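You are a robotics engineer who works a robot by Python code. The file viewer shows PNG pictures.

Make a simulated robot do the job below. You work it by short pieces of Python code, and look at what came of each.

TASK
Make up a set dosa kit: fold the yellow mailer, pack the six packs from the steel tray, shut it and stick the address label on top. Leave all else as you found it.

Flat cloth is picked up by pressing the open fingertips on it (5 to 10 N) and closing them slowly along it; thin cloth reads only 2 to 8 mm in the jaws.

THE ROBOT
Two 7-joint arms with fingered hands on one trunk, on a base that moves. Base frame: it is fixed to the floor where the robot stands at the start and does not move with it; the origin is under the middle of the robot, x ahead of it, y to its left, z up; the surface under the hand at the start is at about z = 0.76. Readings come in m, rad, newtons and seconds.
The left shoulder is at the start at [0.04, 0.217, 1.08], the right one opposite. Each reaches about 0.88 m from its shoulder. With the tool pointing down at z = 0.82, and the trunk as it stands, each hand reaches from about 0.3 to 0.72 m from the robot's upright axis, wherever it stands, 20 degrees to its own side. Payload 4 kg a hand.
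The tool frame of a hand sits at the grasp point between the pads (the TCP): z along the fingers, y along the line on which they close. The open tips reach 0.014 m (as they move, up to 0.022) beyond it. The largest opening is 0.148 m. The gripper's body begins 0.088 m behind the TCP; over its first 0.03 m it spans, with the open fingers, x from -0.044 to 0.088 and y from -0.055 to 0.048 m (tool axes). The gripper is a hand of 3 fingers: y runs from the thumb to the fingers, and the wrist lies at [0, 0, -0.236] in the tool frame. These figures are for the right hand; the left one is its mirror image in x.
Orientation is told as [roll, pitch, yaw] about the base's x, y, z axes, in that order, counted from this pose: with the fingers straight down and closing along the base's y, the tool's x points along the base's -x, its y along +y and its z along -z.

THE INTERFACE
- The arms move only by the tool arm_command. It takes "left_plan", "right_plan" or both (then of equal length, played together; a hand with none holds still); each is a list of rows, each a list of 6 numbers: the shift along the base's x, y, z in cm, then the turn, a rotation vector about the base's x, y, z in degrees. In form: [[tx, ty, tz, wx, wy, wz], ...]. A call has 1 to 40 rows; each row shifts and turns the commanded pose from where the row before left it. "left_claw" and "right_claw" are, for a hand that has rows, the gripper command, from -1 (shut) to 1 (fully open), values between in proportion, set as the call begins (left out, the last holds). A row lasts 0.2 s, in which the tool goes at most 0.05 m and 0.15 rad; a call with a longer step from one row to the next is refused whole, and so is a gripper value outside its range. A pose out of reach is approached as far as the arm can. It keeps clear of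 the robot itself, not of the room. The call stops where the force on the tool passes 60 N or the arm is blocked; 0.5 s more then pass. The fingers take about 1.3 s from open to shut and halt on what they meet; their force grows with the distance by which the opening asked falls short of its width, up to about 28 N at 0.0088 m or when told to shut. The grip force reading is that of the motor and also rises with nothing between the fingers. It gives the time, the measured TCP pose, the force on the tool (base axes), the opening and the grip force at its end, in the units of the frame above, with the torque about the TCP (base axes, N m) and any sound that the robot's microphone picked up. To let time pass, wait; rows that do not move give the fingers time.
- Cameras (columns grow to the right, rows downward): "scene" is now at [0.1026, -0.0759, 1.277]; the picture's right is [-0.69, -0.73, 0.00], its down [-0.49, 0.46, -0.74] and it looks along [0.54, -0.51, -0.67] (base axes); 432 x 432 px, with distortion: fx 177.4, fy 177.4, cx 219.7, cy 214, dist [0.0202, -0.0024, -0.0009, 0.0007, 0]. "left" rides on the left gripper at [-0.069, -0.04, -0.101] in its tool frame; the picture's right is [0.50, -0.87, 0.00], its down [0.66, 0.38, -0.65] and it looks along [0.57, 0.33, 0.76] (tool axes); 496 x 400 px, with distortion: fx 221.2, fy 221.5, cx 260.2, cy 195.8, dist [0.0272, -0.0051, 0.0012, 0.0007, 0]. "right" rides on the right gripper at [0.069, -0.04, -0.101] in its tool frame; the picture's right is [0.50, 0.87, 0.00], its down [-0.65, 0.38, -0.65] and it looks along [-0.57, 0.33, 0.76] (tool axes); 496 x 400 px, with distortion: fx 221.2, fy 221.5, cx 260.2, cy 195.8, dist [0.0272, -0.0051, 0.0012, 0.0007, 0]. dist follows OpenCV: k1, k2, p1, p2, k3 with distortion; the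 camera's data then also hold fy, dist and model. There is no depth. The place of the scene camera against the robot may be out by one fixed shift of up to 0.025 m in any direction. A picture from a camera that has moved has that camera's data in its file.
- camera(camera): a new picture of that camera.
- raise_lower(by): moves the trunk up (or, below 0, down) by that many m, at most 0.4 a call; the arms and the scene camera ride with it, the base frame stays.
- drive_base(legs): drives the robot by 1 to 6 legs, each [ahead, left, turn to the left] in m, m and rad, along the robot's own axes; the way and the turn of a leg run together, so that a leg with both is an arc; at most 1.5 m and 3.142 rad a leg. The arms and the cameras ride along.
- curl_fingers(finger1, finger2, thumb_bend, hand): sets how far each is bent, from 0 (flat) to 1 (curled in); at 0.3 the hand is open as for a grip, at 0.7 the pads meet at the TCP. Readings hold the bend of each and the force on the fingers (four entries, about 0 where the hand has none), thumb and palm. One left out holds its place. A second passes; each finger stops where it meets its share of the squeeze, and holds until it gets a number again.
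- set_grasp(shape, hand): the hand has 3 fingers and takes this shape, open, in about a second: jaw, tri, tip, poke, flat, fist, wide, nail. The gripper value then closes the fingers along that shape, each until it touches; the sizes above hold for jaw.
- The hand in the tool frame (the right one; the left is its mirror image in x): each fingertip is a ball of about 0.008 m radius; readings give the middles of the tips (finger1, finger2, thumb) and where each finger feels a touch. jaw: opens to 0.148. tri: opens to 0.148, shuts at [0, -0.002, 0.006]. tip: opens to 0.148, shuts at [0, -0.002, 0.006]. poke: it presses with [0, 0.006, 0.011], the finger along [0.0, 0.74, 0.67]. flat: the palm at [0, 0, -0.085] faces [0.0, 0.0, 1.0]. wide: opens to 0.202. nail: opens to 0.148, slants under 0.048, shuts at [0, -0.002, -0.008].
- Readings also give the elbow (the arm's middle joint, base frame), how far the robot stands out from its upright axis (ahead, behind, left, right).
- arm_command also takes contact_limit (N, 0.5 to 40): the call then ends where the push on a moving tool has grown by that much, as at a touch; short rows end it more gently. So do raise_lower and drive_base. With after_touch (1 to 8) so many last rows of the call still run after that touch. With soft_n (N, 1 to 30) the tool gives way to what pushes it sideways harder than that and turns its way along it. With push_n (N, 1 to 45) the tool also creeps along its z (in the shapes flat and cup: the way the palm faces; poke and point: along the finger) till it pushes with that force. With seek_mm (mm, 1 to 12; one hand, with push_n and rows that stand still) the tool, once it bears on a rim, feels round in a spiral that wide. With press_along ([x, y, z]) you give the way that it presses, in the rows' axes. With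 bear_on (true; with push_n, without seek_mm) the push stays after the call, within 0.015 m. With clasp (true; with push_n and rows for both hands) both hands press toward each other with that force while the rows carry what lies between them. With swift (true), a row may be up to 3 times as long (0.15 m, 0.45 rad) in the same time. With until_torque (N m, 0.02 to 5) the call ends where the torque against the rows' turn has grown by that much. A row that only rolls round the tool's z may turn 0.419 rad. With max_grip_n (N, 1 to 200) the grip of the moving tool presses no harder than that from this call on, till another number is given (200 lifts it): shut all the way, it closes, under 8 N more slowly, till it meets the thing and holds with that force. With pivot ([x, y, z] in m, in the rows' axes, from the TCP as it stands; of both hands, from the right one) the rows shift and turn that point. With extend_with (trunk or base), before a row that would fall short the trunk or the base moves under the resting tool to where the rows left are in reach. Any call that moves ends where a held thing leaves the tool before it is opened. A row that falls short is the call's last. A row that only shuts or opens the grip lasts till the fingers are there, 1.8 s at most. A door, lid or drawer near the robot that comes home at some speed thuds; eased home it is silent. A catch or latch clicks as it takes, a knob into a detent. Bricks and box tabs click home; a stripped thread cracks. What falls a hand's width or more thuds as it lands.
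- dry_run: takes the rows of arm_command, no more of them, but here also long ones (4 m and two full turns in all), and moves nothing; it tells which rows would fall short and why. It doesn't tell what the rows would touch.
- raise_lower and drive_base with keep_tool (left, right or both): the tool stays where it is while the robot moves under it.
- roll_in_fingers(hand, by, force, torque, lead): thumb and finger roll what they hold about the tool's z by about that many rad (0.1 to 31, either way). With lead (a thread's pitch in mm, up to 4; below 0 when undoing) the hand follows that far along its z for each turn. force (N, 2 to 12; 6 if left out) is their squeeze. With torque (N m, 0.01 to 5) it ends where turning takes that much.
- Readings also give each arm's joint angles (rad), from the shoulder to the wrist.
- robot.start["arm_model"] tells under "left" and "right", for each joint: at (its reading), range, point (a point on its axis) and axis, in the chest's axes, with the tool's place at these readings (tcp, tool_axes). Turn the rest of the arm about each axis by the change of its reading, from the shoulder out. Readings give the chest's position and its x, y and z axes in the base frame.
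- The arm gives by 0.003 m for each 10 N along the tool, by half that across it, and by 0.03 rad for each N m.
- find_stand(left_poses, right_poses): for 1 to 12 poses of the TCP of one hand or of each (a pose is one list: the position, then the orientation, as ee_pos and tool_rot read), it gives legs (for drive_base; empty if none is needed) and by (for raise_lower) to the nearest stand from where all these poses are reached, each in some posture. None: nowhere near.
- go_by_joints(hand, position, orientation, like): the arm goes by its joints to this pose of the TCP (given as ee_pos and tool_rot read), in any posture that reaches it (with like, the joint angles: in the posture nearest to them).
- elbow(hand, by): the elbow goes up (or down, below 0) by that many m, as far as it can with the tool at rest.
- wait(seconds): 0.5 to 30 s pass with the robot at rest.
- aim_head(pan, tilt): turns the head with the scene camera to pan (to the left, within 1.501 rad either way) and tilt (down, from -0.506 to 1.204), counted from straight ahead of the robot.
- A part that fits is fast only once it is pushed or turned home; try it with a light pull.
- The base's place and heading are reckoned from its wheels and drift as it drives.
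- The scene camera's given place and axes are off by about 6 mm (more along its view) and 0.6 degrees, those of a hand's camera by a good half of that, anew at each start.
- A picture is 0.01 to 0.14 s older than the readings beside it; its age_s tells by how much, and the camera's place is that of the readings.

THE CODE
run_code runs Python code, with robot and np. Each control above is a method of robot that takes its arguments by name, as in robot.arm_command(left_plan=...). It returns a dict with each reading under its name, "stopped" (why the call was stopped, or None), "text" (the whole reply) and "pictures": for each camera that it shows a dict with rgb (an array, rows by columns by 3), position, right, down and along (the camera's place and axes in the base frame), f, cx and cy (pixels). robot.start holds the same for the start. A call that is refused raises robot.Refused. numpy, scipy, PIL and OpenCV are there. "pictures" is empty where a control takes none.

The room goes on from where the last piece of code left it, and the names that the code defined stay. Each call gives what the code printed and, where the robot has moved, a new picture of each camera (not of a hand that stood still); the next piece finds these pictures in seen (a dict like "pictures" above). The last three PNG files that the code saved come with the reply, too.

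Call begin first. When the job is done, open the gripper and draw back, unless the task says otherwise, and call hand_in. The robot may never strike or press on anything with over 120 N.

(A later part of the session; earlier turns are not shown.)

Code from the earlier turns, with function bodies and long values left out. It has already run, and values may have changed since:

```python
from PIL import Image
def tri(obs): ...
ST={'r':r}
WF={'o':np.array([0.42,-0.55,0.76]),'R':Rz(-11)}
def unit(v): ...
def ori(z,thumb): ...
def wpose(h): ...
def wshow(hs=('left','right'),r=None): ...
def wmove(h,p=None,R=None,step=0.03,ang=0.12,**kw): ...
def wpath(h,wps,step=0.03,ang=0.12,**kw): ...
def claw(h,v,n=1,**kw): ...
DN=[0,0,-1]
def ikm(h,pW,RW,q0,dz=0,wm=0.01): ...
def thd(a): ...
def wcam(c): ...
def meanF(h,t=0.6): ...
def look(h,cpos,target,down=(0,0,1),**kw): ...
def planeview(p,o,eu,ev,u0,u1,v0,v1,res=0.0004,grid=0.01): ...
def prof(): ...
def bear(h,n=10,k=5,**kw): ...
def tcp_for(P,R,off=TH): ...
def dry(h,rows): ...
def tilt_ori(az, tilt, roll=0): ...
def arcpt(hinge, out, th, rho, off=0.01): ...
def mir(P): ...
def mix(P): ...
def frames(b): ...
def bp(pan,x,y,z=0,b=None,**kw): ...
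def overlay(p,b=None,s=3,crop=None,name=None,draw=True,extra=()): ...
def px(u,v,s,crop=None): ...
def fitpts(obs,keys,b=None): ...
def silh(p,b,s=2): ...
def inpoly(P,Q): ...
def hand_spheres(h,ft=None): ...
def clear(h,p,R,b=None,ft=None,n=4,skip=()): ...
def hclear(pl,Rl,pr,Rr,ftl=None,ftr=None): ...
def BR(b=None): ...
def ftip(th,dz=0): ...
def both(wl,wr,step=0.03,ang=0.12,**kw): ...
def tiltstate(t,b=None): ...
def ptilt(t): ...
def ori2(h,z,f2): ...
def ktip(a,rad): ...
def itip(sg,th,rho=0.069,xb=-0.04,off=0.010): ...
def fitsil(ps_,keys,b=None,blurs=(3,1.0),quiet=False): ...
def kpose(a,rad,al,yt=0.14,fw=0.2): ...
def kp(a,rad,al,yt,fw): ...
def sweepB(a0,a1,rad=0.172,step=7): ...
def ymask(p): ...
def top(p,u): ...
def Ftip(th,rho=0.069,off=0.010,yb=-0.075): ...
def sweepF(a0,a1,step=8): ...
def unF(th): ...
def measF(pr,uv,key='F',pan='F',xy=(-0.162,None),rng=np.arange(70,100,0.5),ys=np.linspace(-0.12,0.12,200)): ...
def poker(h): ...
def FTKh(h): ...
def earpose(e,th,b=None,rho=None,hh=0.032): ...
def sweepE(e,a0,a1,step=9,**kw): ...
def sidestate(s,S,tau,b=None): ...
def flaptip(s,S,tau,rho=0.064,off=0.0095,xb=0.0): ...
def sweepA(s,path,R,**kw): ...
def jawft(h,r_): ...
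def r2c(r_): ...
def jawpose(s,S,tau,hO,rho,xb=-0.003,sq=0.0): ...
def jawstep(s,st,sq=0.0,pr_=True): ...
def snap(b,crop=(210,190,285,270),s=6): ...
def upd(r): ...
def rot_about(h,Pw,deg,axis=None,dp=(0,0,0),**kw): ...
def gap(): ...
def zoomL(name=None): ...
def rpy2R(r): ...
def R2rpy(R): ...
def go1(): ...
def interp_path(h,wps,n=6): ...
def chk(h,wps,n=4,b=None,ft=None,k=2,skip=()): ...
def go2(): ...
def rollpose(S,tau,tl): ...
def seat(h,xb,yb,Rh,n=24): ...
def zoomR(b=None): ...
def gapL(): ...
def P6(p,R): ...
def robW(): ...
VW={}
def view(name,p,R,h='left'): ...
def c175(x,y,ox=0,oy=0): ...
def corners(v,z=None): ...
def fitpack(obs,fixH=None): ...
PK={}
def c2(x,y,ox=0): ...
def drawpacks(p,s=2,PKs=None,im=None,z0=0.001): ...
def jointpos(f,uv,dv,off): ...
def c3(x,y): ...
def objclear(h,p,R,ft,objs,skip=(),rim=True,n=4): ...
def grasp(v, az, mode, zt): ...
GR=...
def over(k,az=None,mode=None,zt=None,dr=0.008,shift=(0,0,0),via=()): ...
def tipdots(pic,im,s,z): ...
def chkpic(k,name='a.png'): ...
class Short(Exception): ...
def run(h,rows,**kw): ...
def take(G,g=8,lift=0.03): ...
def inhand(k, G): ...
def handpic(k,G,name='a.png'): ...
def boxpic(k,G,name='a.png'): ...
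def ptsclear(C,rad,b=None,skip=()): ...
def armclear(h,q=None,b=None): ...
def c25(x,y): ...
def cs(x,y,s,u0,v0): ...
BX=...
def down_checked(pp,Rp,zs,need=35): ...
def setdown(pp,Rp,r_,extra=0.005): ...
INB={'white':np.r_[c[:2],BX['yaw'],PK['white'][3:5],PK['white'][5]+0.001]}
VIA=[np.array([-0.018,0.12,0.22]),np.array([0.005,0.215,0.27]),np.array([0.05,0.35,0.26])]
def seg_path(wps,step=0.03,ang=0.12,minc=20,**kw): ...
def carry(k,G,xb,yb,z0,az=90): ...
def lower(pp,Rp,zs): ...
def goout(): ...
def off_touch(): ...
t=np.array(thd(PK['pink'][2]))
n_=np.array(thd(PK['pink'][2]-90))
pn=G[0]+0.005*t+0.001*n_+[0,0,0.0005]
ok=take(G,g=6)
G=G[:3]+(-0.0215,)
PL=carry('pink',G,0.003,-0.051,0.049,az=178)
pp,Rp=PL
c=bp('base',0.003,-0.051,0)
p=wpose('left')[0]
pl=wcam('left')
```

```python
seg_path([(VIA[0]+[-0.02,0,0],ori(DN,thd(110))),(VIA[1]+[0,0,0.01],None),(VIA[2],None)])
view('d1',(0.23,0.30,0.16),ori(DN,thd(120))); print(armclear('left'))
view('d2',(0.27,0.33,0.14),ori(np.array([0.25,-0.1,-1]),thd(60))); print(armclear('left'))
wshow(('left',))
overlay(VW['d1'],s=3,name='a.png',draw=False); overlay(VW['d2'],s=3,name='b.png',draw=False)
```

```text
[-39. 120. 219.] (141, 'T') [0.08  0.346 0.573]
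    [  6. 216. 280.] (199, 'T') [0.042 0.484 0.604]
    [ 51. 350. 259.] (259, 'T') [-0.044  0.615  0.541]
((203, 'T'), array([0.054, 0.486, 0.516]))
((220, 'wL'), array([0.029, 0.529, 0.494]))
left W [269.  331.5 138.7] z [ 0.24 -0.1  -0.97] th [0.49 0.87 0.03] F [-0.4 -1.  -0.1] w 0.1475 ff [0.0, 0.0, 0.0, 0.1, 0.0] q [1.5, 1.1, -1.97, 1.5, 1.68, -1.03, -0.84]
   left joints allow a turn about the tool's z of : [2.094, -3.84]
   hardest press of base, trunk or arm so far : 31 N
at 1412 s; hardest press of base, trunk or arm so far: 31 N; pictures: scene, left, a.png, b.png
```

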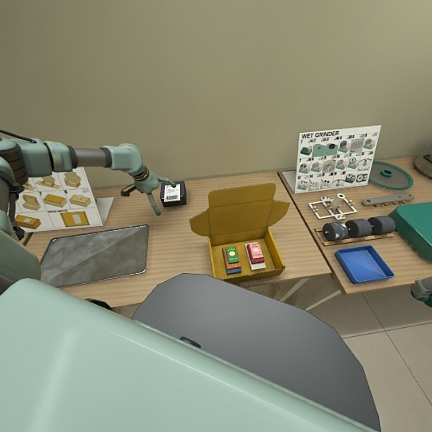

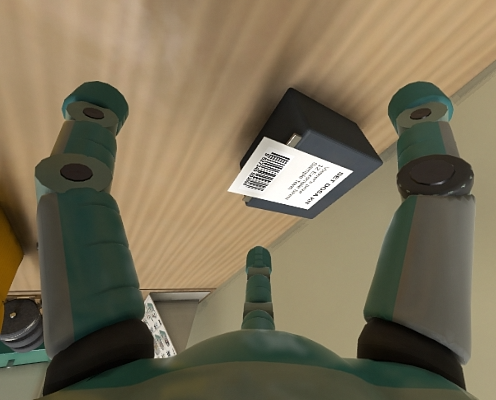

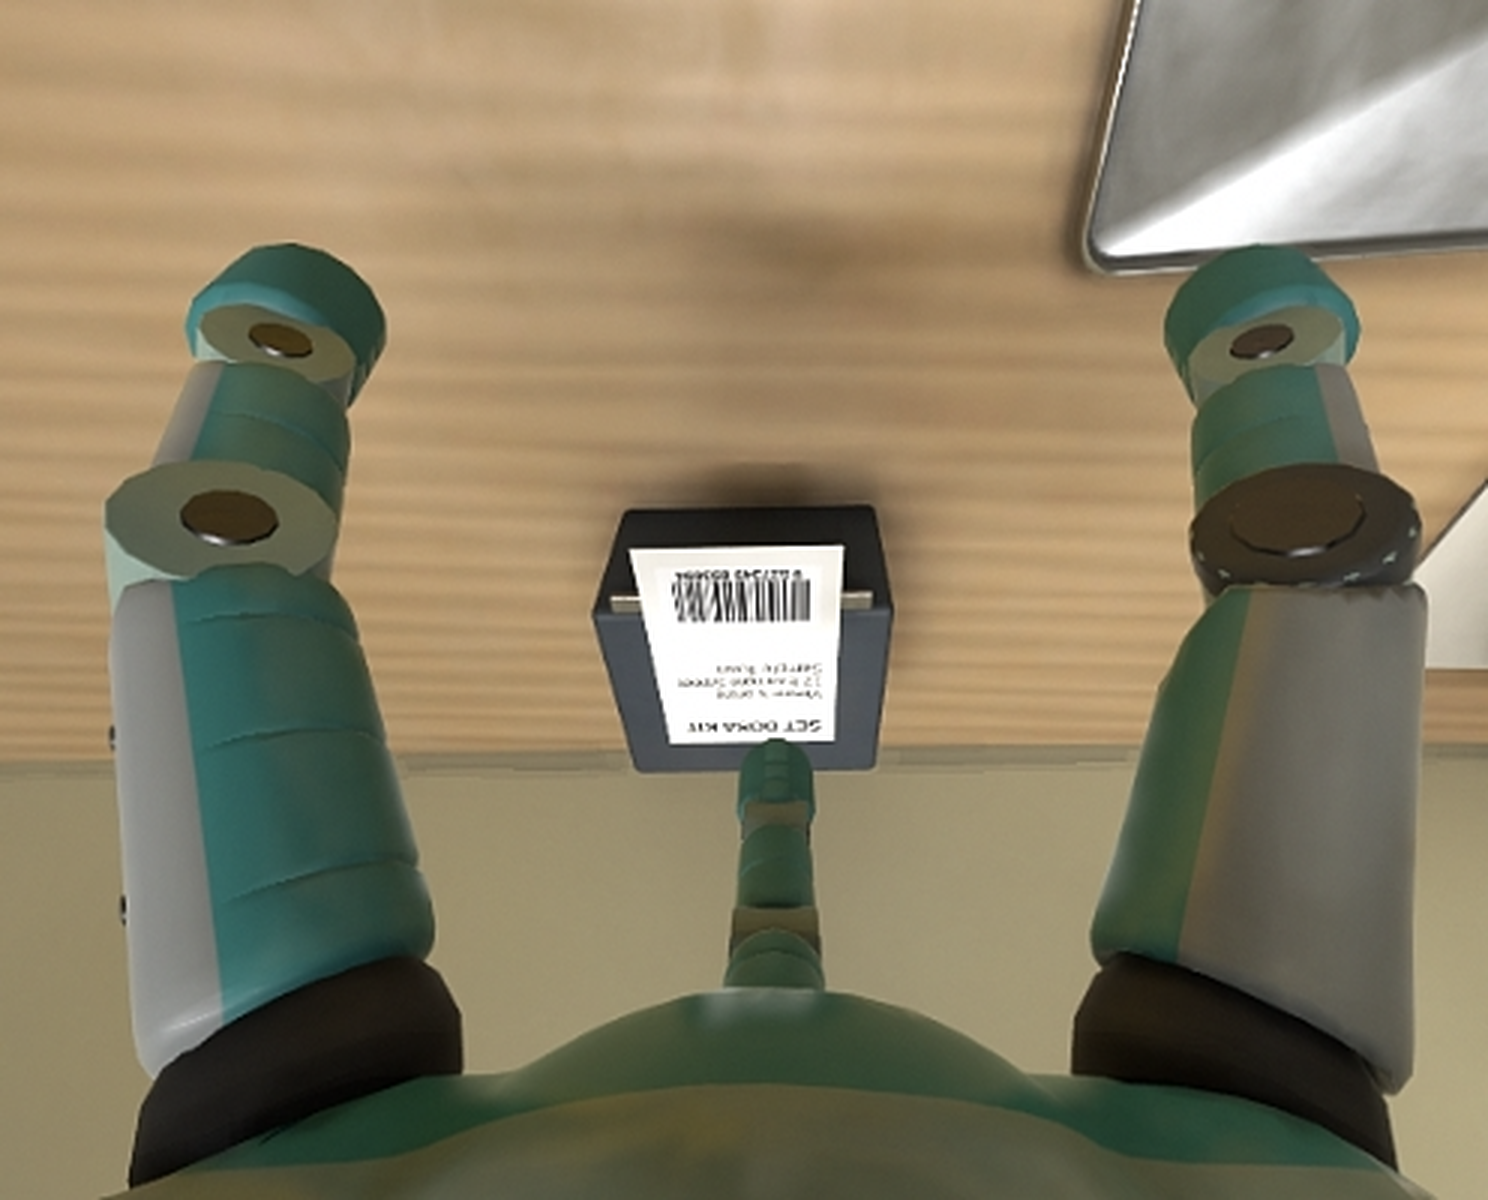

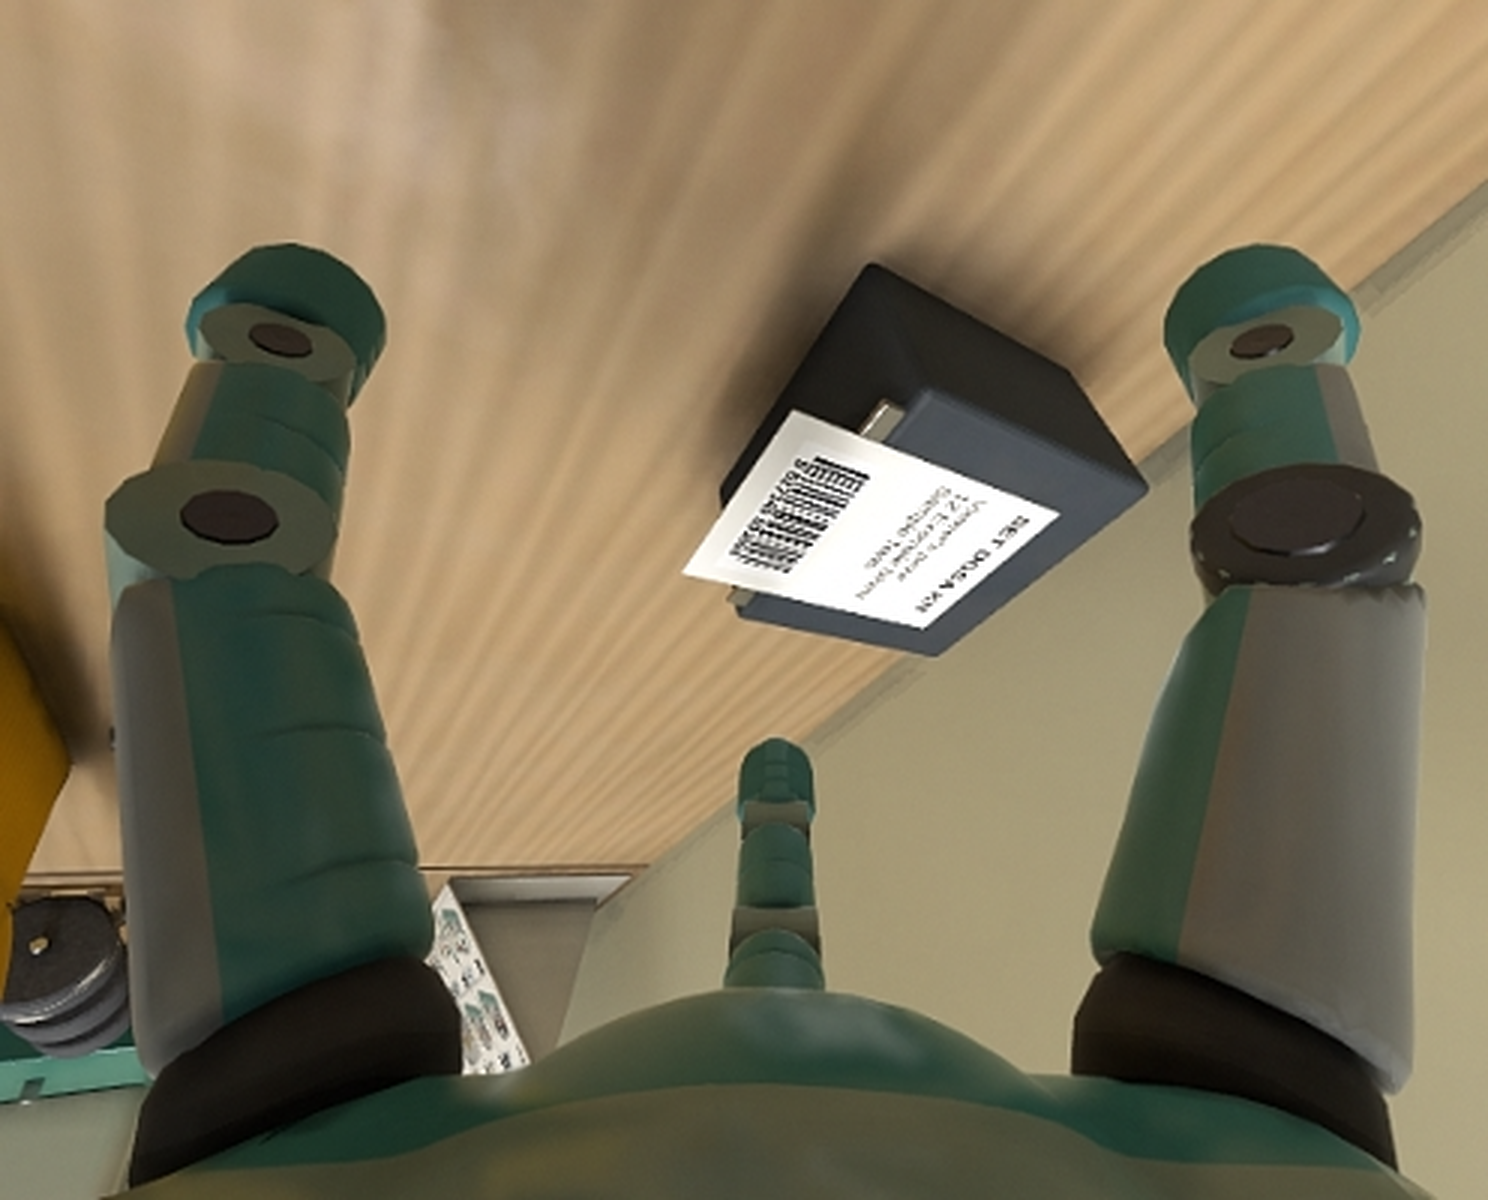

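```python
d1,d2=VW['d1'],VW['d2']; LB={}
for n,a,c in (('FR',(629,548),(681,573)),('FL',(844,545),(793,409)),('BL',(834,741),(1059,514)),('BR',(669,743),(923,629)),('dFR',(592,612),(737,615)),('dFL',(894,610),(925,389)),('dBL',(878,769),(1149,487)),('dBR',(632,772),(937,657)),('barR',(611,598),(727,597)),('barL',(872,594),(885,399))):
    X_,res=tri([(d1,*c3(*a)),(d2,*c3(*c))]); LB[n]=X_; print(n,(X_*1000).round(1),res)
wpath('left',[(np.array([0.18,0.36,0.22]),ori(DN,thd(40))),(np.array([0.047,0.365,0.28]),ori(DN,thd(22)))],left_claw=-1)
r=upd(robot.drive_base(legs=[[-0.055,-0.028,0],[0,0,0.475],[0,-0.16,0]])); print(robW())
upd(robot.aim_head(pan=0,tilt=0.9)); wshow()
Image.fromarray(snap(BX,crop=(150,140,290,290),s=5)).save('c.png')
```

```text
FR [292.9 246.7  75.2] [array([-0.1,  0.3]), array([-0.2, -0.2])]
FL [291.8 322.7  75.5] [array([-0. ,  0.1]), array([-0.1, -0.1])]
BL [405.3 324.2  75.8] [array([-0., -0.]), array([0., 0.])]
BR [407.6 247.2  74.8] [array([-0. ,  0.1]), array([-0.1, -0.1])]
dFR [326.9 226.2  71.6] [array([-0. ,  0.2]), array([-0.1, -0.1])]
dFL [323.2 343.7  75. ] [array([ 0. , -0.2]), array([0.1, 0.2])]
dBL [428.4 346.6  74.8] [array([-0. , -0.4]), array([0.3, 0.3])]
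dBR [439.3 224.2  69.2] [array([-0. ,  0.1]), array([-0.1, -0.1])]
barR [318.  235.5  72.2] [array([ 0.1, -0.5]), array([0.3, 0.4])]
barL [316.4 335.   72.9] [array([ 0.1, -0.4]), array([0.3, 0.4])]
(array([-0.47795731, -0.00543929]), np.float64(-0.11645168212954715))
left W [-157.8  387.8  282. ] z [ 0.   -0.01 -1.  ] th [ 0.66  0.75 -0.  ] F [-0.4 -0.4  0. ] w 0.0 ff [0.0, 0.0, 0.0, 0.2, 0.0] q [1.86, 1.47, -1.91, 2.3, 2.13, -1.82, -0.9]
right W [-167.  -300.7  352.7] z [ 0.  0. -1.] th [ 0.96 -0.27  0.  ] F [ 0.7  0.6 -0.4] w 0.0001 ff [0.1, 0.0, 0.0, 0.0, 0.0] q [1.92, 1.22, -1.7, 2.45, 2.42, -1.95, -1.0]
   hardest press of base, trunk or arm so far : 31 N
at 1421 s; hardest press of base, trunk or arm so far: 31 N; pictures: scene, right, left, c.png
```

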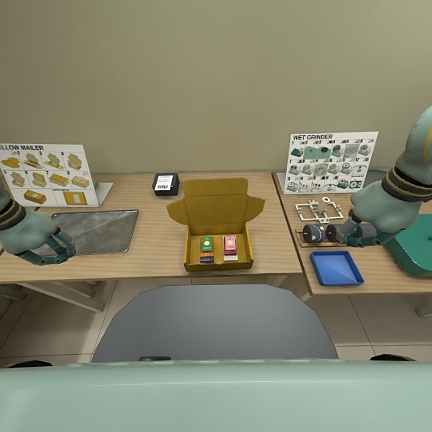

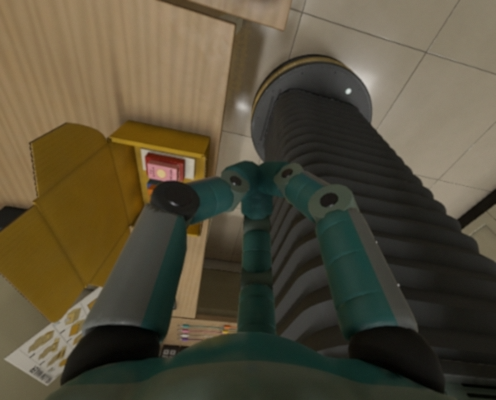

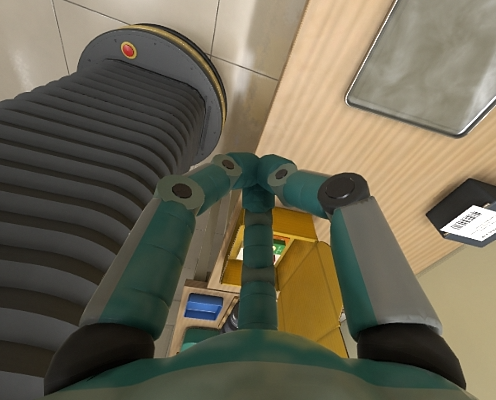

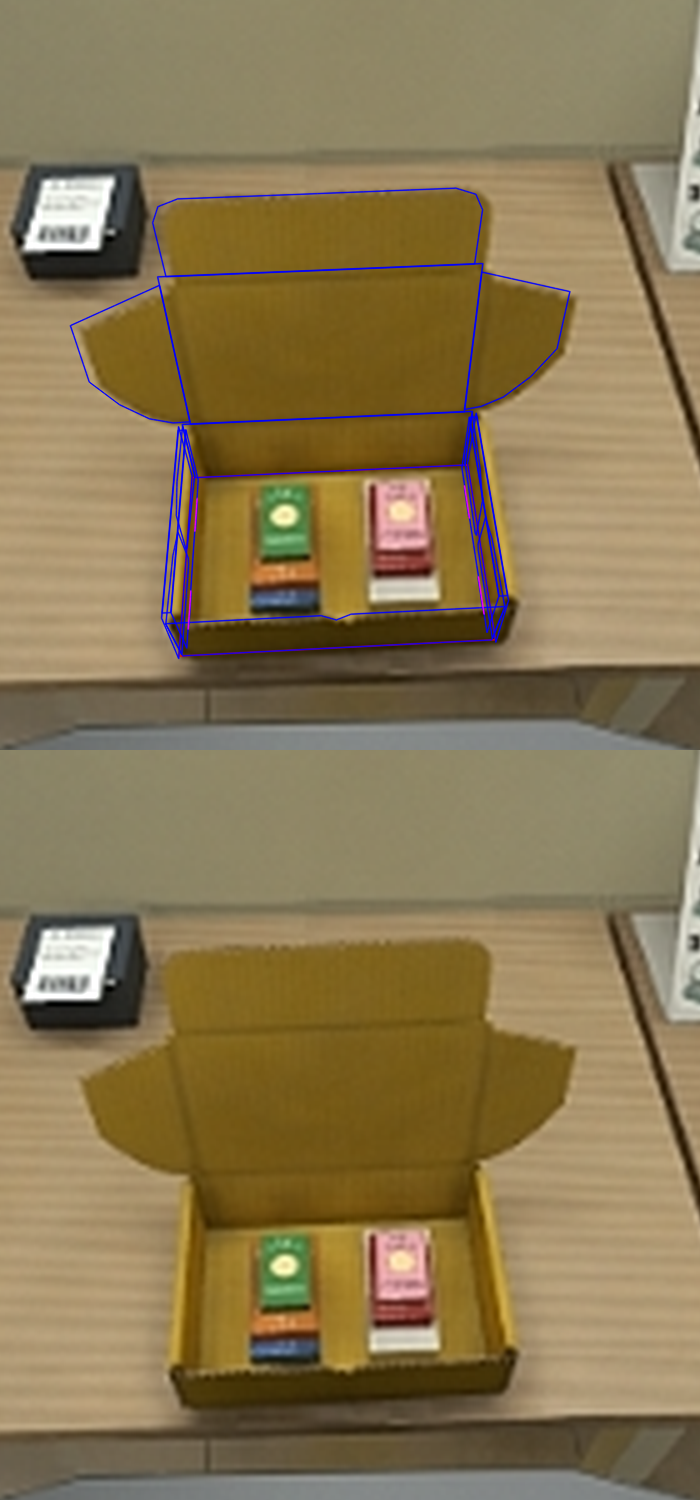

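```python
BX.update(x=-0.0155,y=-0.006)
claw('left',1,n=1)
view('s1',(0.02,0.31,0.24),ori(np.array([0,-0.3,-1]),thd(35)))
wmove('left',np.array([-0.07,0.22,0.24]),ori(DN,thd(80)))
view('s2',(-0.075,0.0,0.22),ori(np.array([0.15,0,-1]),thd(120))); print(armclear('left'))
overlay(VW['s1'],s=3,name='a.png'); overlay(VW['s2'],s=3,name='b.png')
```

```text
((193, 'T'), array([-0.077,  0.25 ,  0.584]))
at 1428 s; hardest press of base, trunk or arm so far: 31 N; pictures: scene, left, a.png, b.png
```

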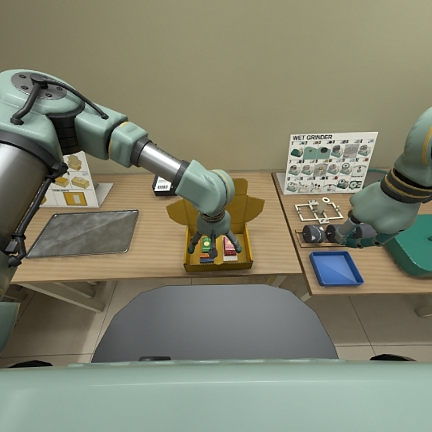

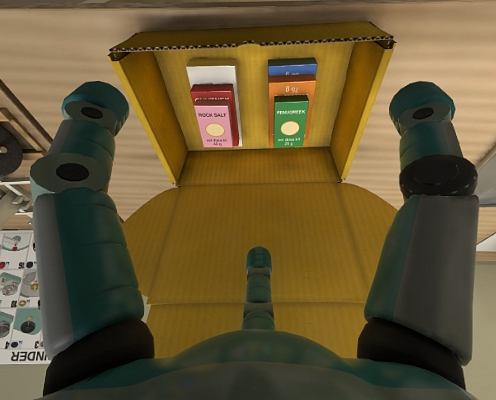

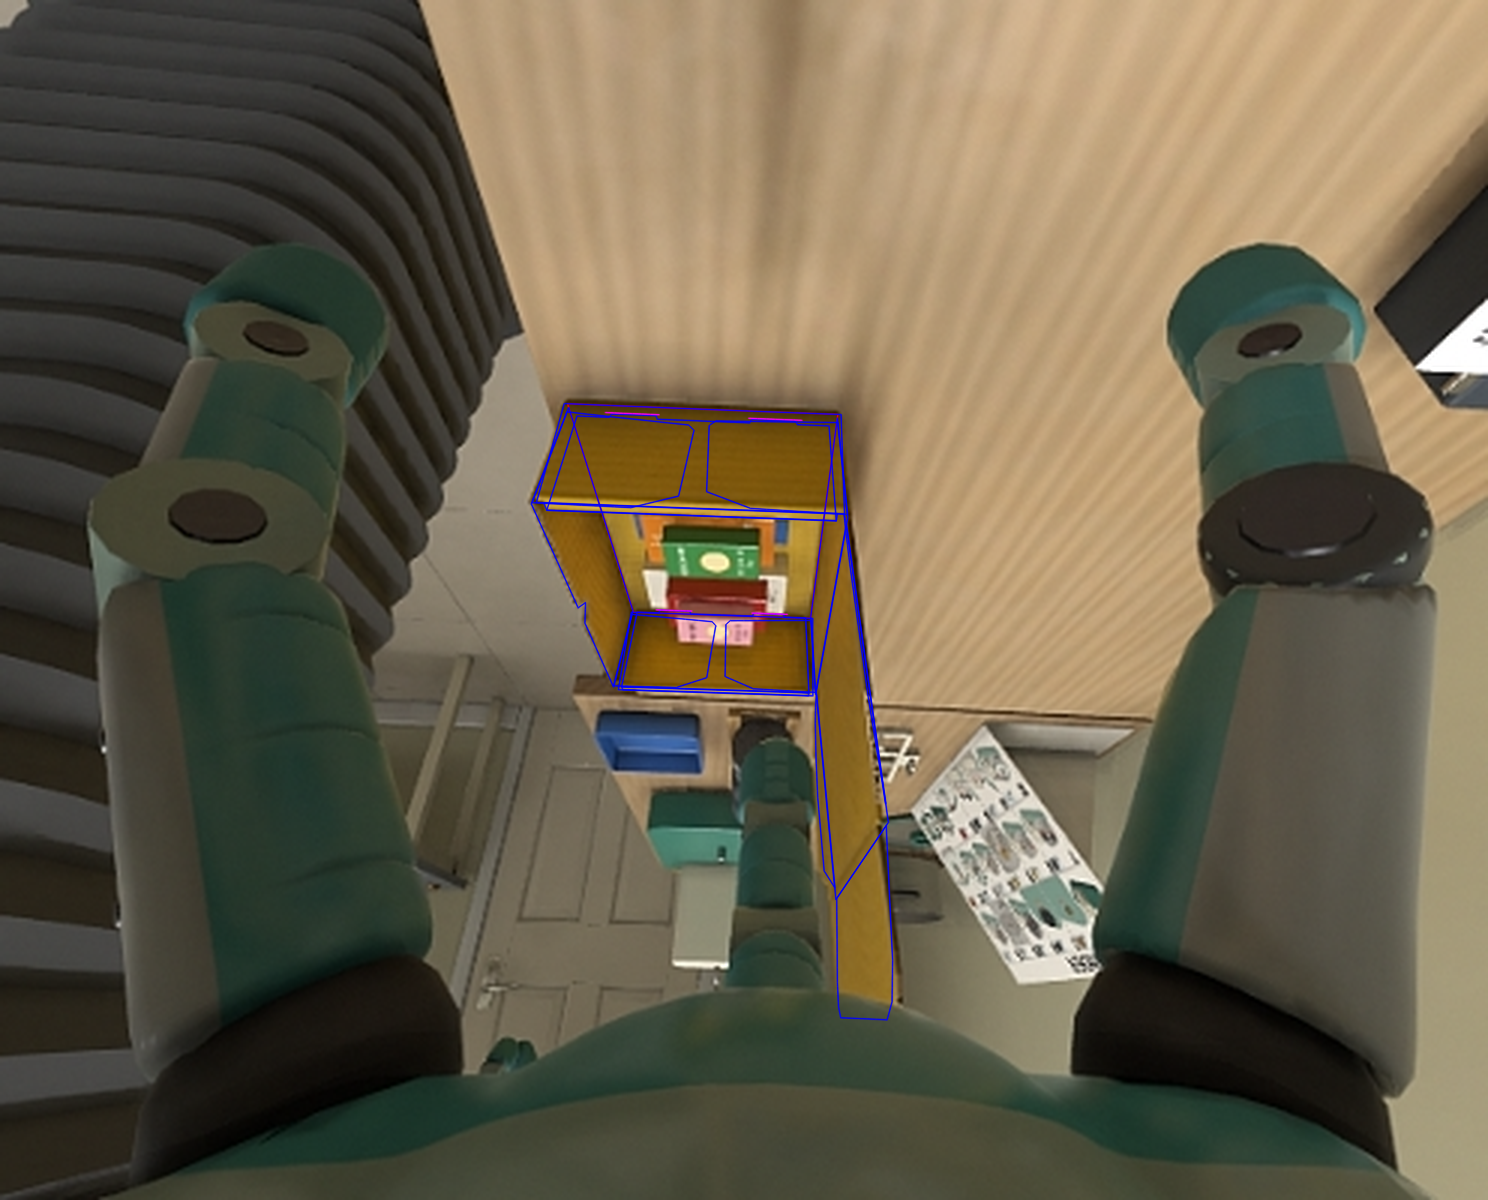

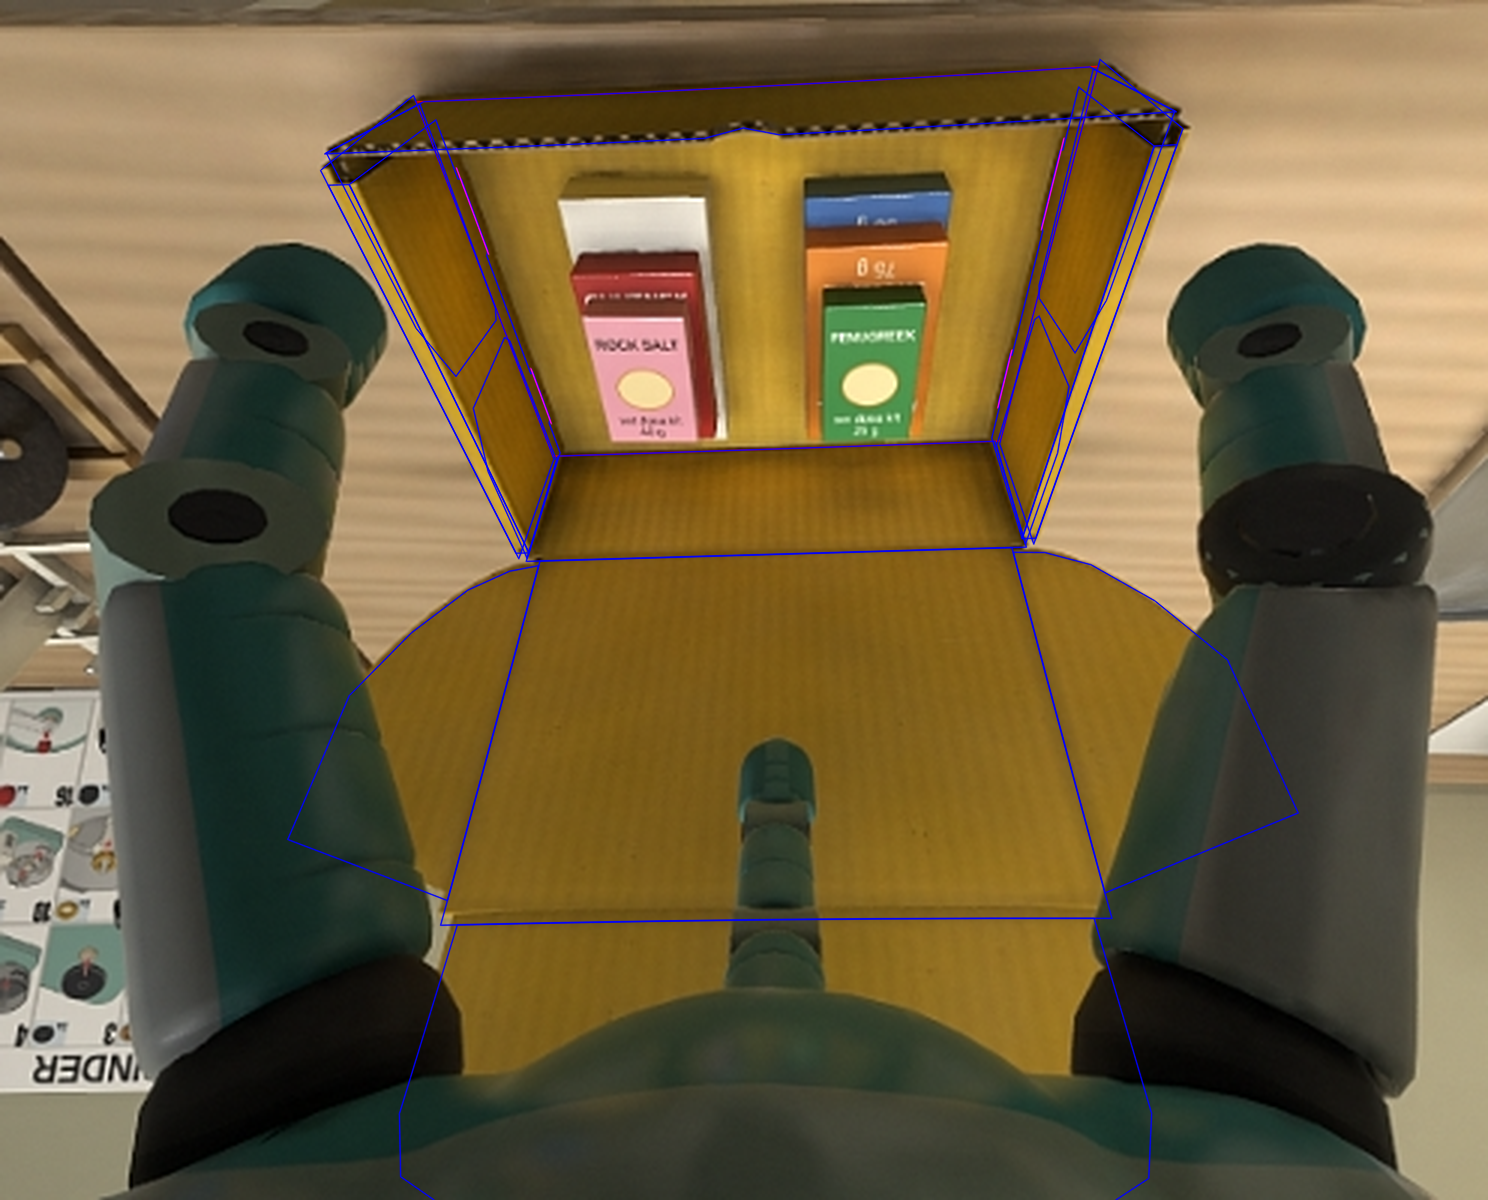

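```python
BX.update(T=2.5,wL=11)
def wingpose(w,th,b=None,u=0.105,rho=None):
    b=b or BX; sg=1 if w=='wL' else -1; h='left' if sg>0 else 'right'
    if rho is None: rho=np.interp(th,[0,85,125,140],[0.054,0.052,0.058,0.060])
    P=bp(w,0.163+u,sg*(0.118+rho),-0.0085,b,**{w:th})
    az=np.interp(th,[0,90,125],[66,95,110])
    tr=BR(b)@np.array([np.cos(np.radians(az)),sg*np.sin(np.radians(az)),0])
    R=ori2(h,np.array([np.interp(th,[0,90],[0.2,0.25]),0,-1])+0.05*tr,-tr); return tcp_for(P,R,FTKh(h)[1]),R
def clamppose(h,y,u=0.150):
    P=bp('lid',0.163+u,y,0); z=unit(bp('lid',0.163,y,0)-P); R=ori(z,BR()@[1,0,0]); return P-0.006*z,R
pc,Rc=clamppose('right',-0.01)
print((pc*1000).round(),clear('right',pc,Rc,ft=jawft('right',0.02),n=6))
q,e,_=ikm('right',pc,Rc,np.array([1.6,.4,-1.6,1.6,2.0,-1.8,-1])); print(q.round(2),e,armclear('right',q))
for th in (-8,11,40,70,100,126):
    pw,Rw=wingpose('wL',th); q,e,_=ikm('left',pw,Rw,np.array([1.6,.8,-1.6,1.6,2.0,-1.8,-1]))
    print(th,(pw*1000).round(),clear('left',pw,Rw,b=dict(BX,wL=max(th,11)),ft=FTKh('left'),n=4),hclear(pw,Rw,pc,Rc,ftl=FTKh('left'),ftr=jawft('right',0.008)),q.round(2),round(e,4),armclear('left',q)[0])
```

```text
[ 86. -13. 235.] f1T-lid:1 f2T-lid:1 f1m-lid:2 f2m-lid:2 f1m-T:5 f1p-T:5
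[ 1.4   0.09 -1.45  1.08  2.1  -2.   -1.54] 0.00023907395350361238 ((104, 'T'), array([-0.077, -0.224,  0.472]))
-8 [133. 273. 182.] f2m-wL:15 f2T-wL:17 f2p-wL:22 f2T-lid:46 (154, 'f2m', 'f2p') [ 1.19  0.66 -1.29  1.39  1.62 -1.7  -1.78] 0.0001 (139, 'T')
11 [109. 277. 182.] f2m-wL:-2 f2T-wL:0 f2p-wL:12 f2T-lid:45 (153, 'f2m', 'f2p') [ 1.19  0.73 -1.32  1.51  1.62 -1.7  -1.64] 0.0001 (144, 'T')
40 [ 66. 272. 181.] f2T-wL:-1 f2m-wL:0 f2p-wL:16 f2T-lid:45 (145, 'f2m', 'f2p') [ 1.18  0.81 -1.38  1.72  1.61 -1.7  -1.34] 0.0001 (150, 'T')
70 [ 30. 253. 179.] f2T-wL:-1 f2m-wL:1 f2p-wL:23 f2T-lid:44 (131, 'f2m', 'f2p') [ 1.18  0.84 -1.42  1.89  1.58 -1.73 -1.01] 0.0001 (151, 'T')
100 [  3. 223. 174.] f2T-wL:-1 f2m-wL:3 f2p-wL:30 f2T-lid:46 (112, 'f2m', 'f2p') [ 1.19  0.81 -1.48  1.99  1.56 -1.77 -0.67] 0.0001 (148, 'T')
126 [-12. 191. 169.] f2T-wL:0 f2m-wL:4 f2p-wL:34 f2T-lid:43 (93, 'f2m', 'f2p') [ 1.2   0.75 -1.53  2.03  1.56 -1.8  -0.37] 0.0001 (141, 'T')
at 1428 s; hardest press of base, trunk or arm so far: 31 N; pictures: none, as the robot has not moved
```

```python
wpath('left',[(np.array([-0.07,0.2,0.25]),ori(DN,thd(70))),(np.array([-0.02,0.36,0.26]),ori(DN,thd(20)))]); poker('left')
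pc,Rc=clamppose('right',-0.01,u=0.152)
wpath('right',[(np.array([-0.05,-0.15,0.38]),Rc),(pc-0.125*Rc[:,2],Rc)],right_claw=r2c(0.032))
print(armclear('right')); wshow(('right',))
pr=wcam('right'); overlay(pr,s=2.5,name='a.png')
```

```text
[[-0.0161, 0.0086, -0.0323], [0.0959, 0.0546, -0.0121], [0.0004, 0.0208, -0.0302]]
((228, 'T'), array([-0.075, -0.214,  0.577]))
right W [ 96.9 -10.8 361.7] z [-0.08 -0.   -1.  ] th [ 1.    0.03 -0.08] F [1.3 0.7 0.4] w 0.047 ff [0.0, 0.0, 0.0, 0.0, 0.0] q [1.72, 0.08, -1.59, 1.02, 2.48, -2.09, -1.52]
   right joints allow a turn about the tool's z of : [4.887, -1.92]
   hardest press of base, trunk or arm so far : 31 N
at 1442 s; hardest press of base, trunk or arm so far: 31 N; pictures: scene, right, left, a.png
```

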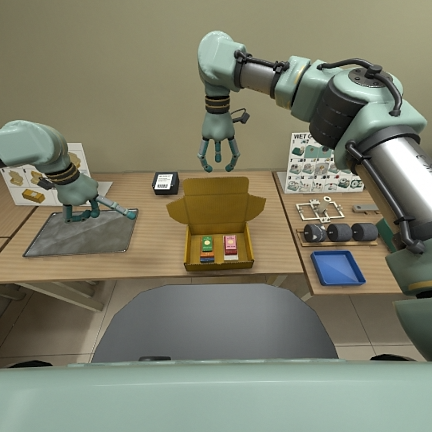

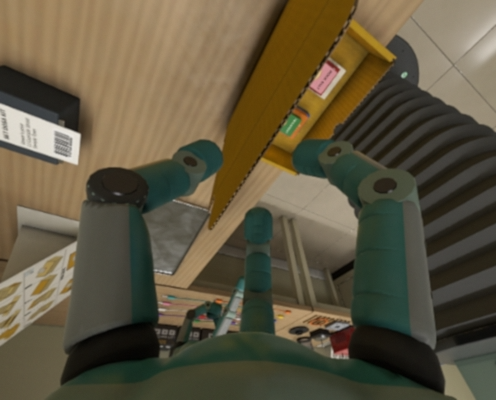

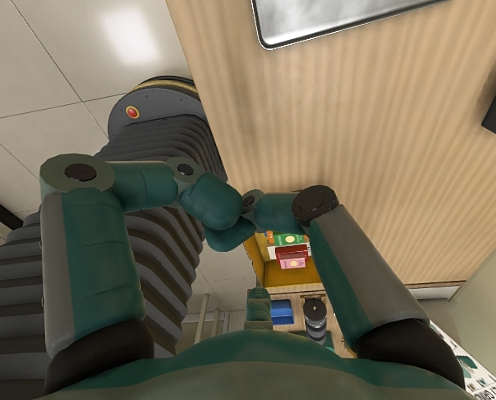

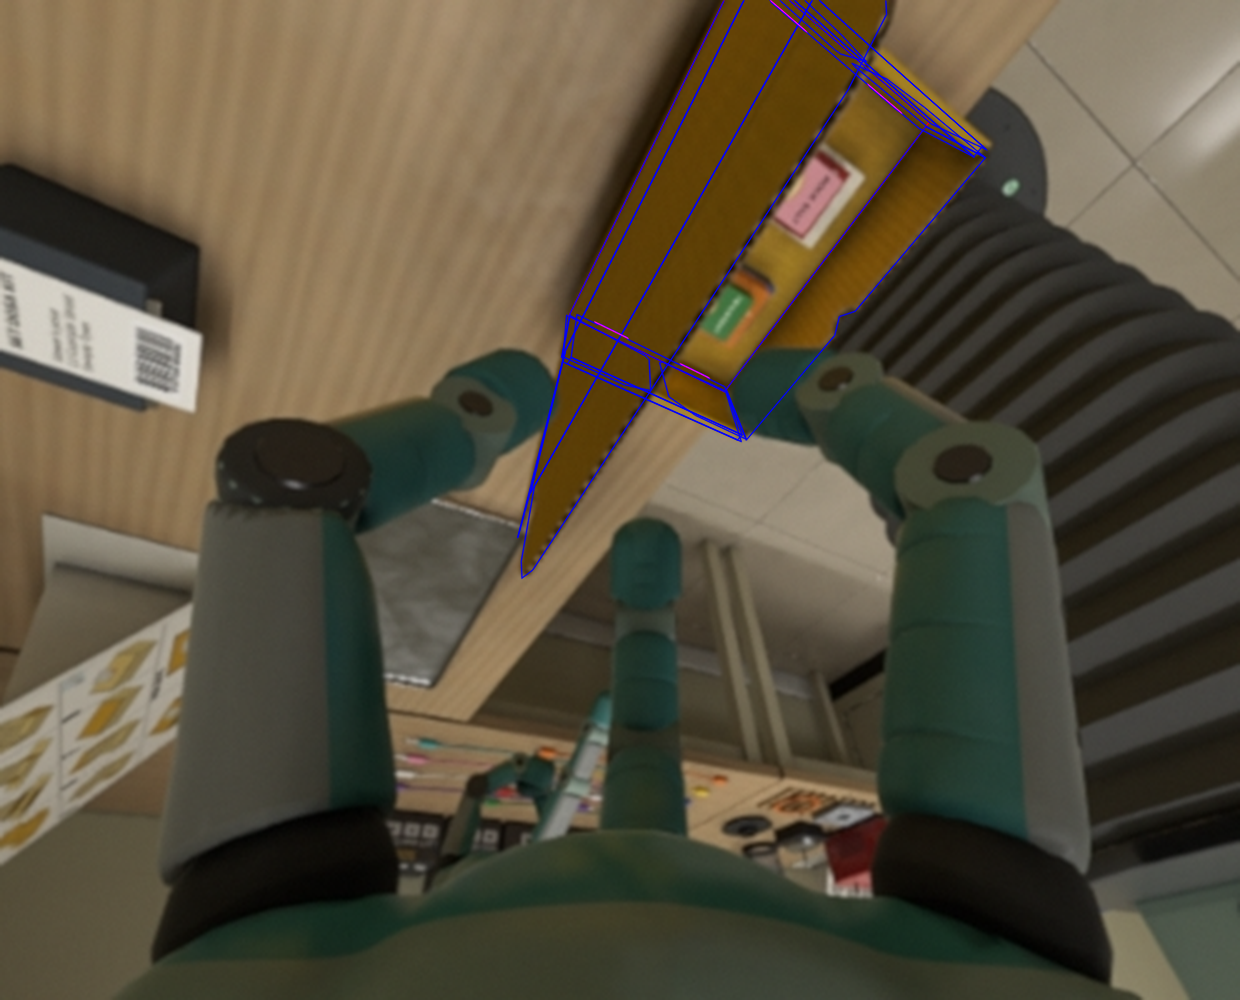

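```python
def clamp(h,pc,Rc,n=8):
    fw=BR()@[1,0,0]
    wmove(h,pc-0.09*Rc[:,2]-0.006*fw,Rc,step=0.015)
    r=wmove(h,pc-0.003*fw,Rc,step=0.012,contact_limit=2.5)
    if r['stopped']: print((wpose(h)[0]*1000).round(1)); return
    wmove(h,pc,Rc,step=0.004,**{h+'_claw':r2c(0.014)})
    claw(h,-1,n=4,max_grip_n=200); print('pinched',meanF(h,0.6).round(1),ST['r'][h+'_finger forces'],ST['r'][h+'_fingertips'],ST['r'].get(h+'_touch'))
    bear(h,n,k=5); wshow((h,))
clamp('right',pc,Rc)
pr=wcam('right'); overlay(pr,s=2.5,name='a.png')
```

```text
pinched [-0.3 -0.5  0.2] [0.1, 0.1, 0.0, 0.0, 20.8, 0.1] [[0.0051, 0.0046, 0.0003], [-0.0059, 0.0037, 0.001], [0.0001, -0.0095, 0.0035]] [None, None, [-0.0006, -0.004, 0.0041]]
right W [ 86.6 -12.3 237.1] z [-0.08  0.01 -1.  ] th [ 1.    0.04 -0.08] F [-0.7 -0.9  9.2] w 0.0155 ff [0.0, 0.0, 0.0, 0.0, 21.8] q [1.51, 0.12, -1.62, 1.12, 2.2, -1.85, -1.6]
   left_mean force : [-0.06, 0.08, -0.03]
   right_mean force : [0.18, -1.26, 6.49]
   right_still pressing with : 8
   right_touch : [None, None, [0.0, -0.0042, 0.0036]]
   right joints allow a turn about the tool's z of : [5.061, -1.571]
   hardest press of base, trunk or arm so far : 31 N
at 1451 s; hardest press of base, trunk or arm so far: 31 N; pictures: scene, right, a.png
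```

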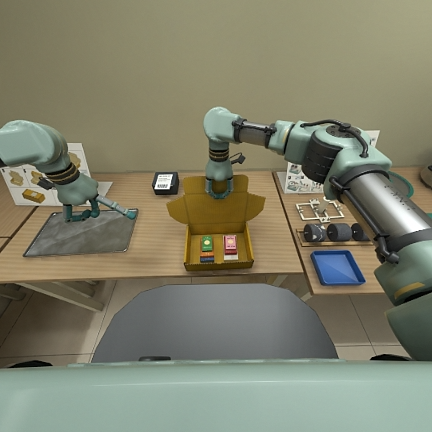

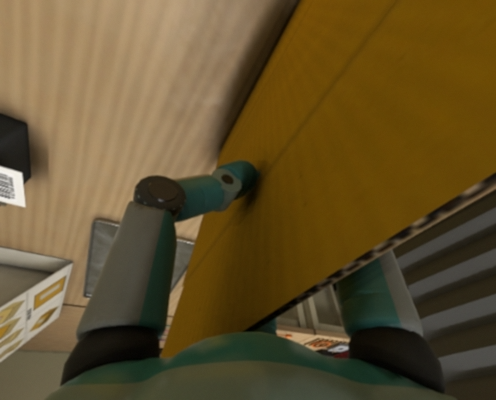

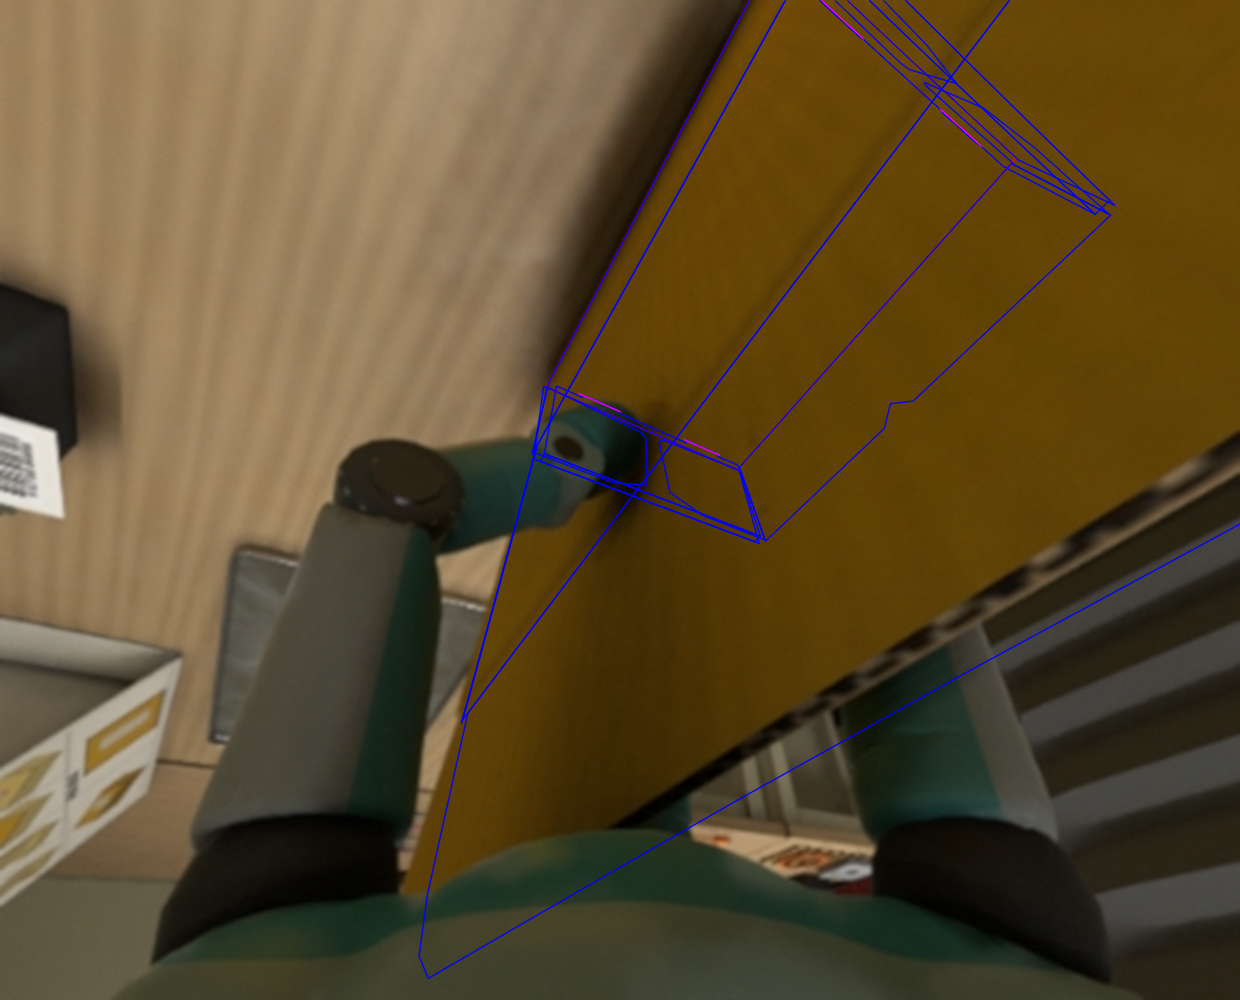

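```python
def sweepW(w,a0,a1,step=9):
    h='left' if w=='wL' else 'right'; n=int(np.ceil(abs(a1-a0)/step))
    return wpath(h,[wingpose(w,t) for t in np.linspace(a0,a1,n+1)[1:]],step=0.012,ang=0.06)
pa,Ra=wingpose('wL',-8)
WP=[(np.array([0.06,0.37,0.24]),Ra),(pa+[0.008,0.05,0.02],Ra),(pa,Ra)]
chk('left',WP,n=3)
wpath('left',WP[:2],step=0.025); wmove('left',*WP[2],step=0.01,contact_limit=3)
a=-8
for a1 in (35,65):
    sweepW('wL',a,a1); a=a1
    print(a1,meanF('left',0.5).round(1),ST['r']['left_finger forces'],'R',(WF['R'].T@np.array(ST['r']['right_mean force'])).round(1),ST['r']['right_torque'],(wpose('right')[0]*1000).round(1))
b=dict(BX,wL=65); Image.fromarray(snap(b,crop=(150,160,290,290),s=5)).save('c.png'); overlay(wcam('left'),b,s=2.5,name='a.png')
```

```text
[  7. 363. 254.] f2T-wL:112 f2m-wL:116
[ 34. 367. 247.] f2T-wL:98 f2m-wL:103
[ 60. 370. 240.] f2T-wL:89 f2m-wL:93
[ 87. 354. 227.] f2T-wL:61 f2m-wL:66
[114. 339. 215.] f2T-wL:43 f2m-wL:46
[141. 323. 202.] f2T-wL:41 f2m-wL:43
[138. 307. 195.] f2T-wL:29 f2m-wL:30
[136. 290. 189.] f2m-wL:21 f2T-wL:22
[133. 273. 182.] f2T-wL:16 f2m-wL:16
35 [ 2.5  0.8 -0.2] [0.0, 1.8, 0.0, 0.0, 0.0, 0.0] R [-1.4 -2.1  8.2] [-0.02, 0.03, 0.01] [ 86.  -13.1 235.9]
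65 [ 0.7  1.6 -0.5] [0.0, 1.8, 0.0, 0.1, 0.1, 0.1] R [-0.1 -1.8  7.2] [0.01, 0.02, 0.01] [ 86.4 -13.  235.8]
at 1463 s; hardest press of base, trunk or arm so far: 31 N; pictures: scene, left, c.png, a.png
```

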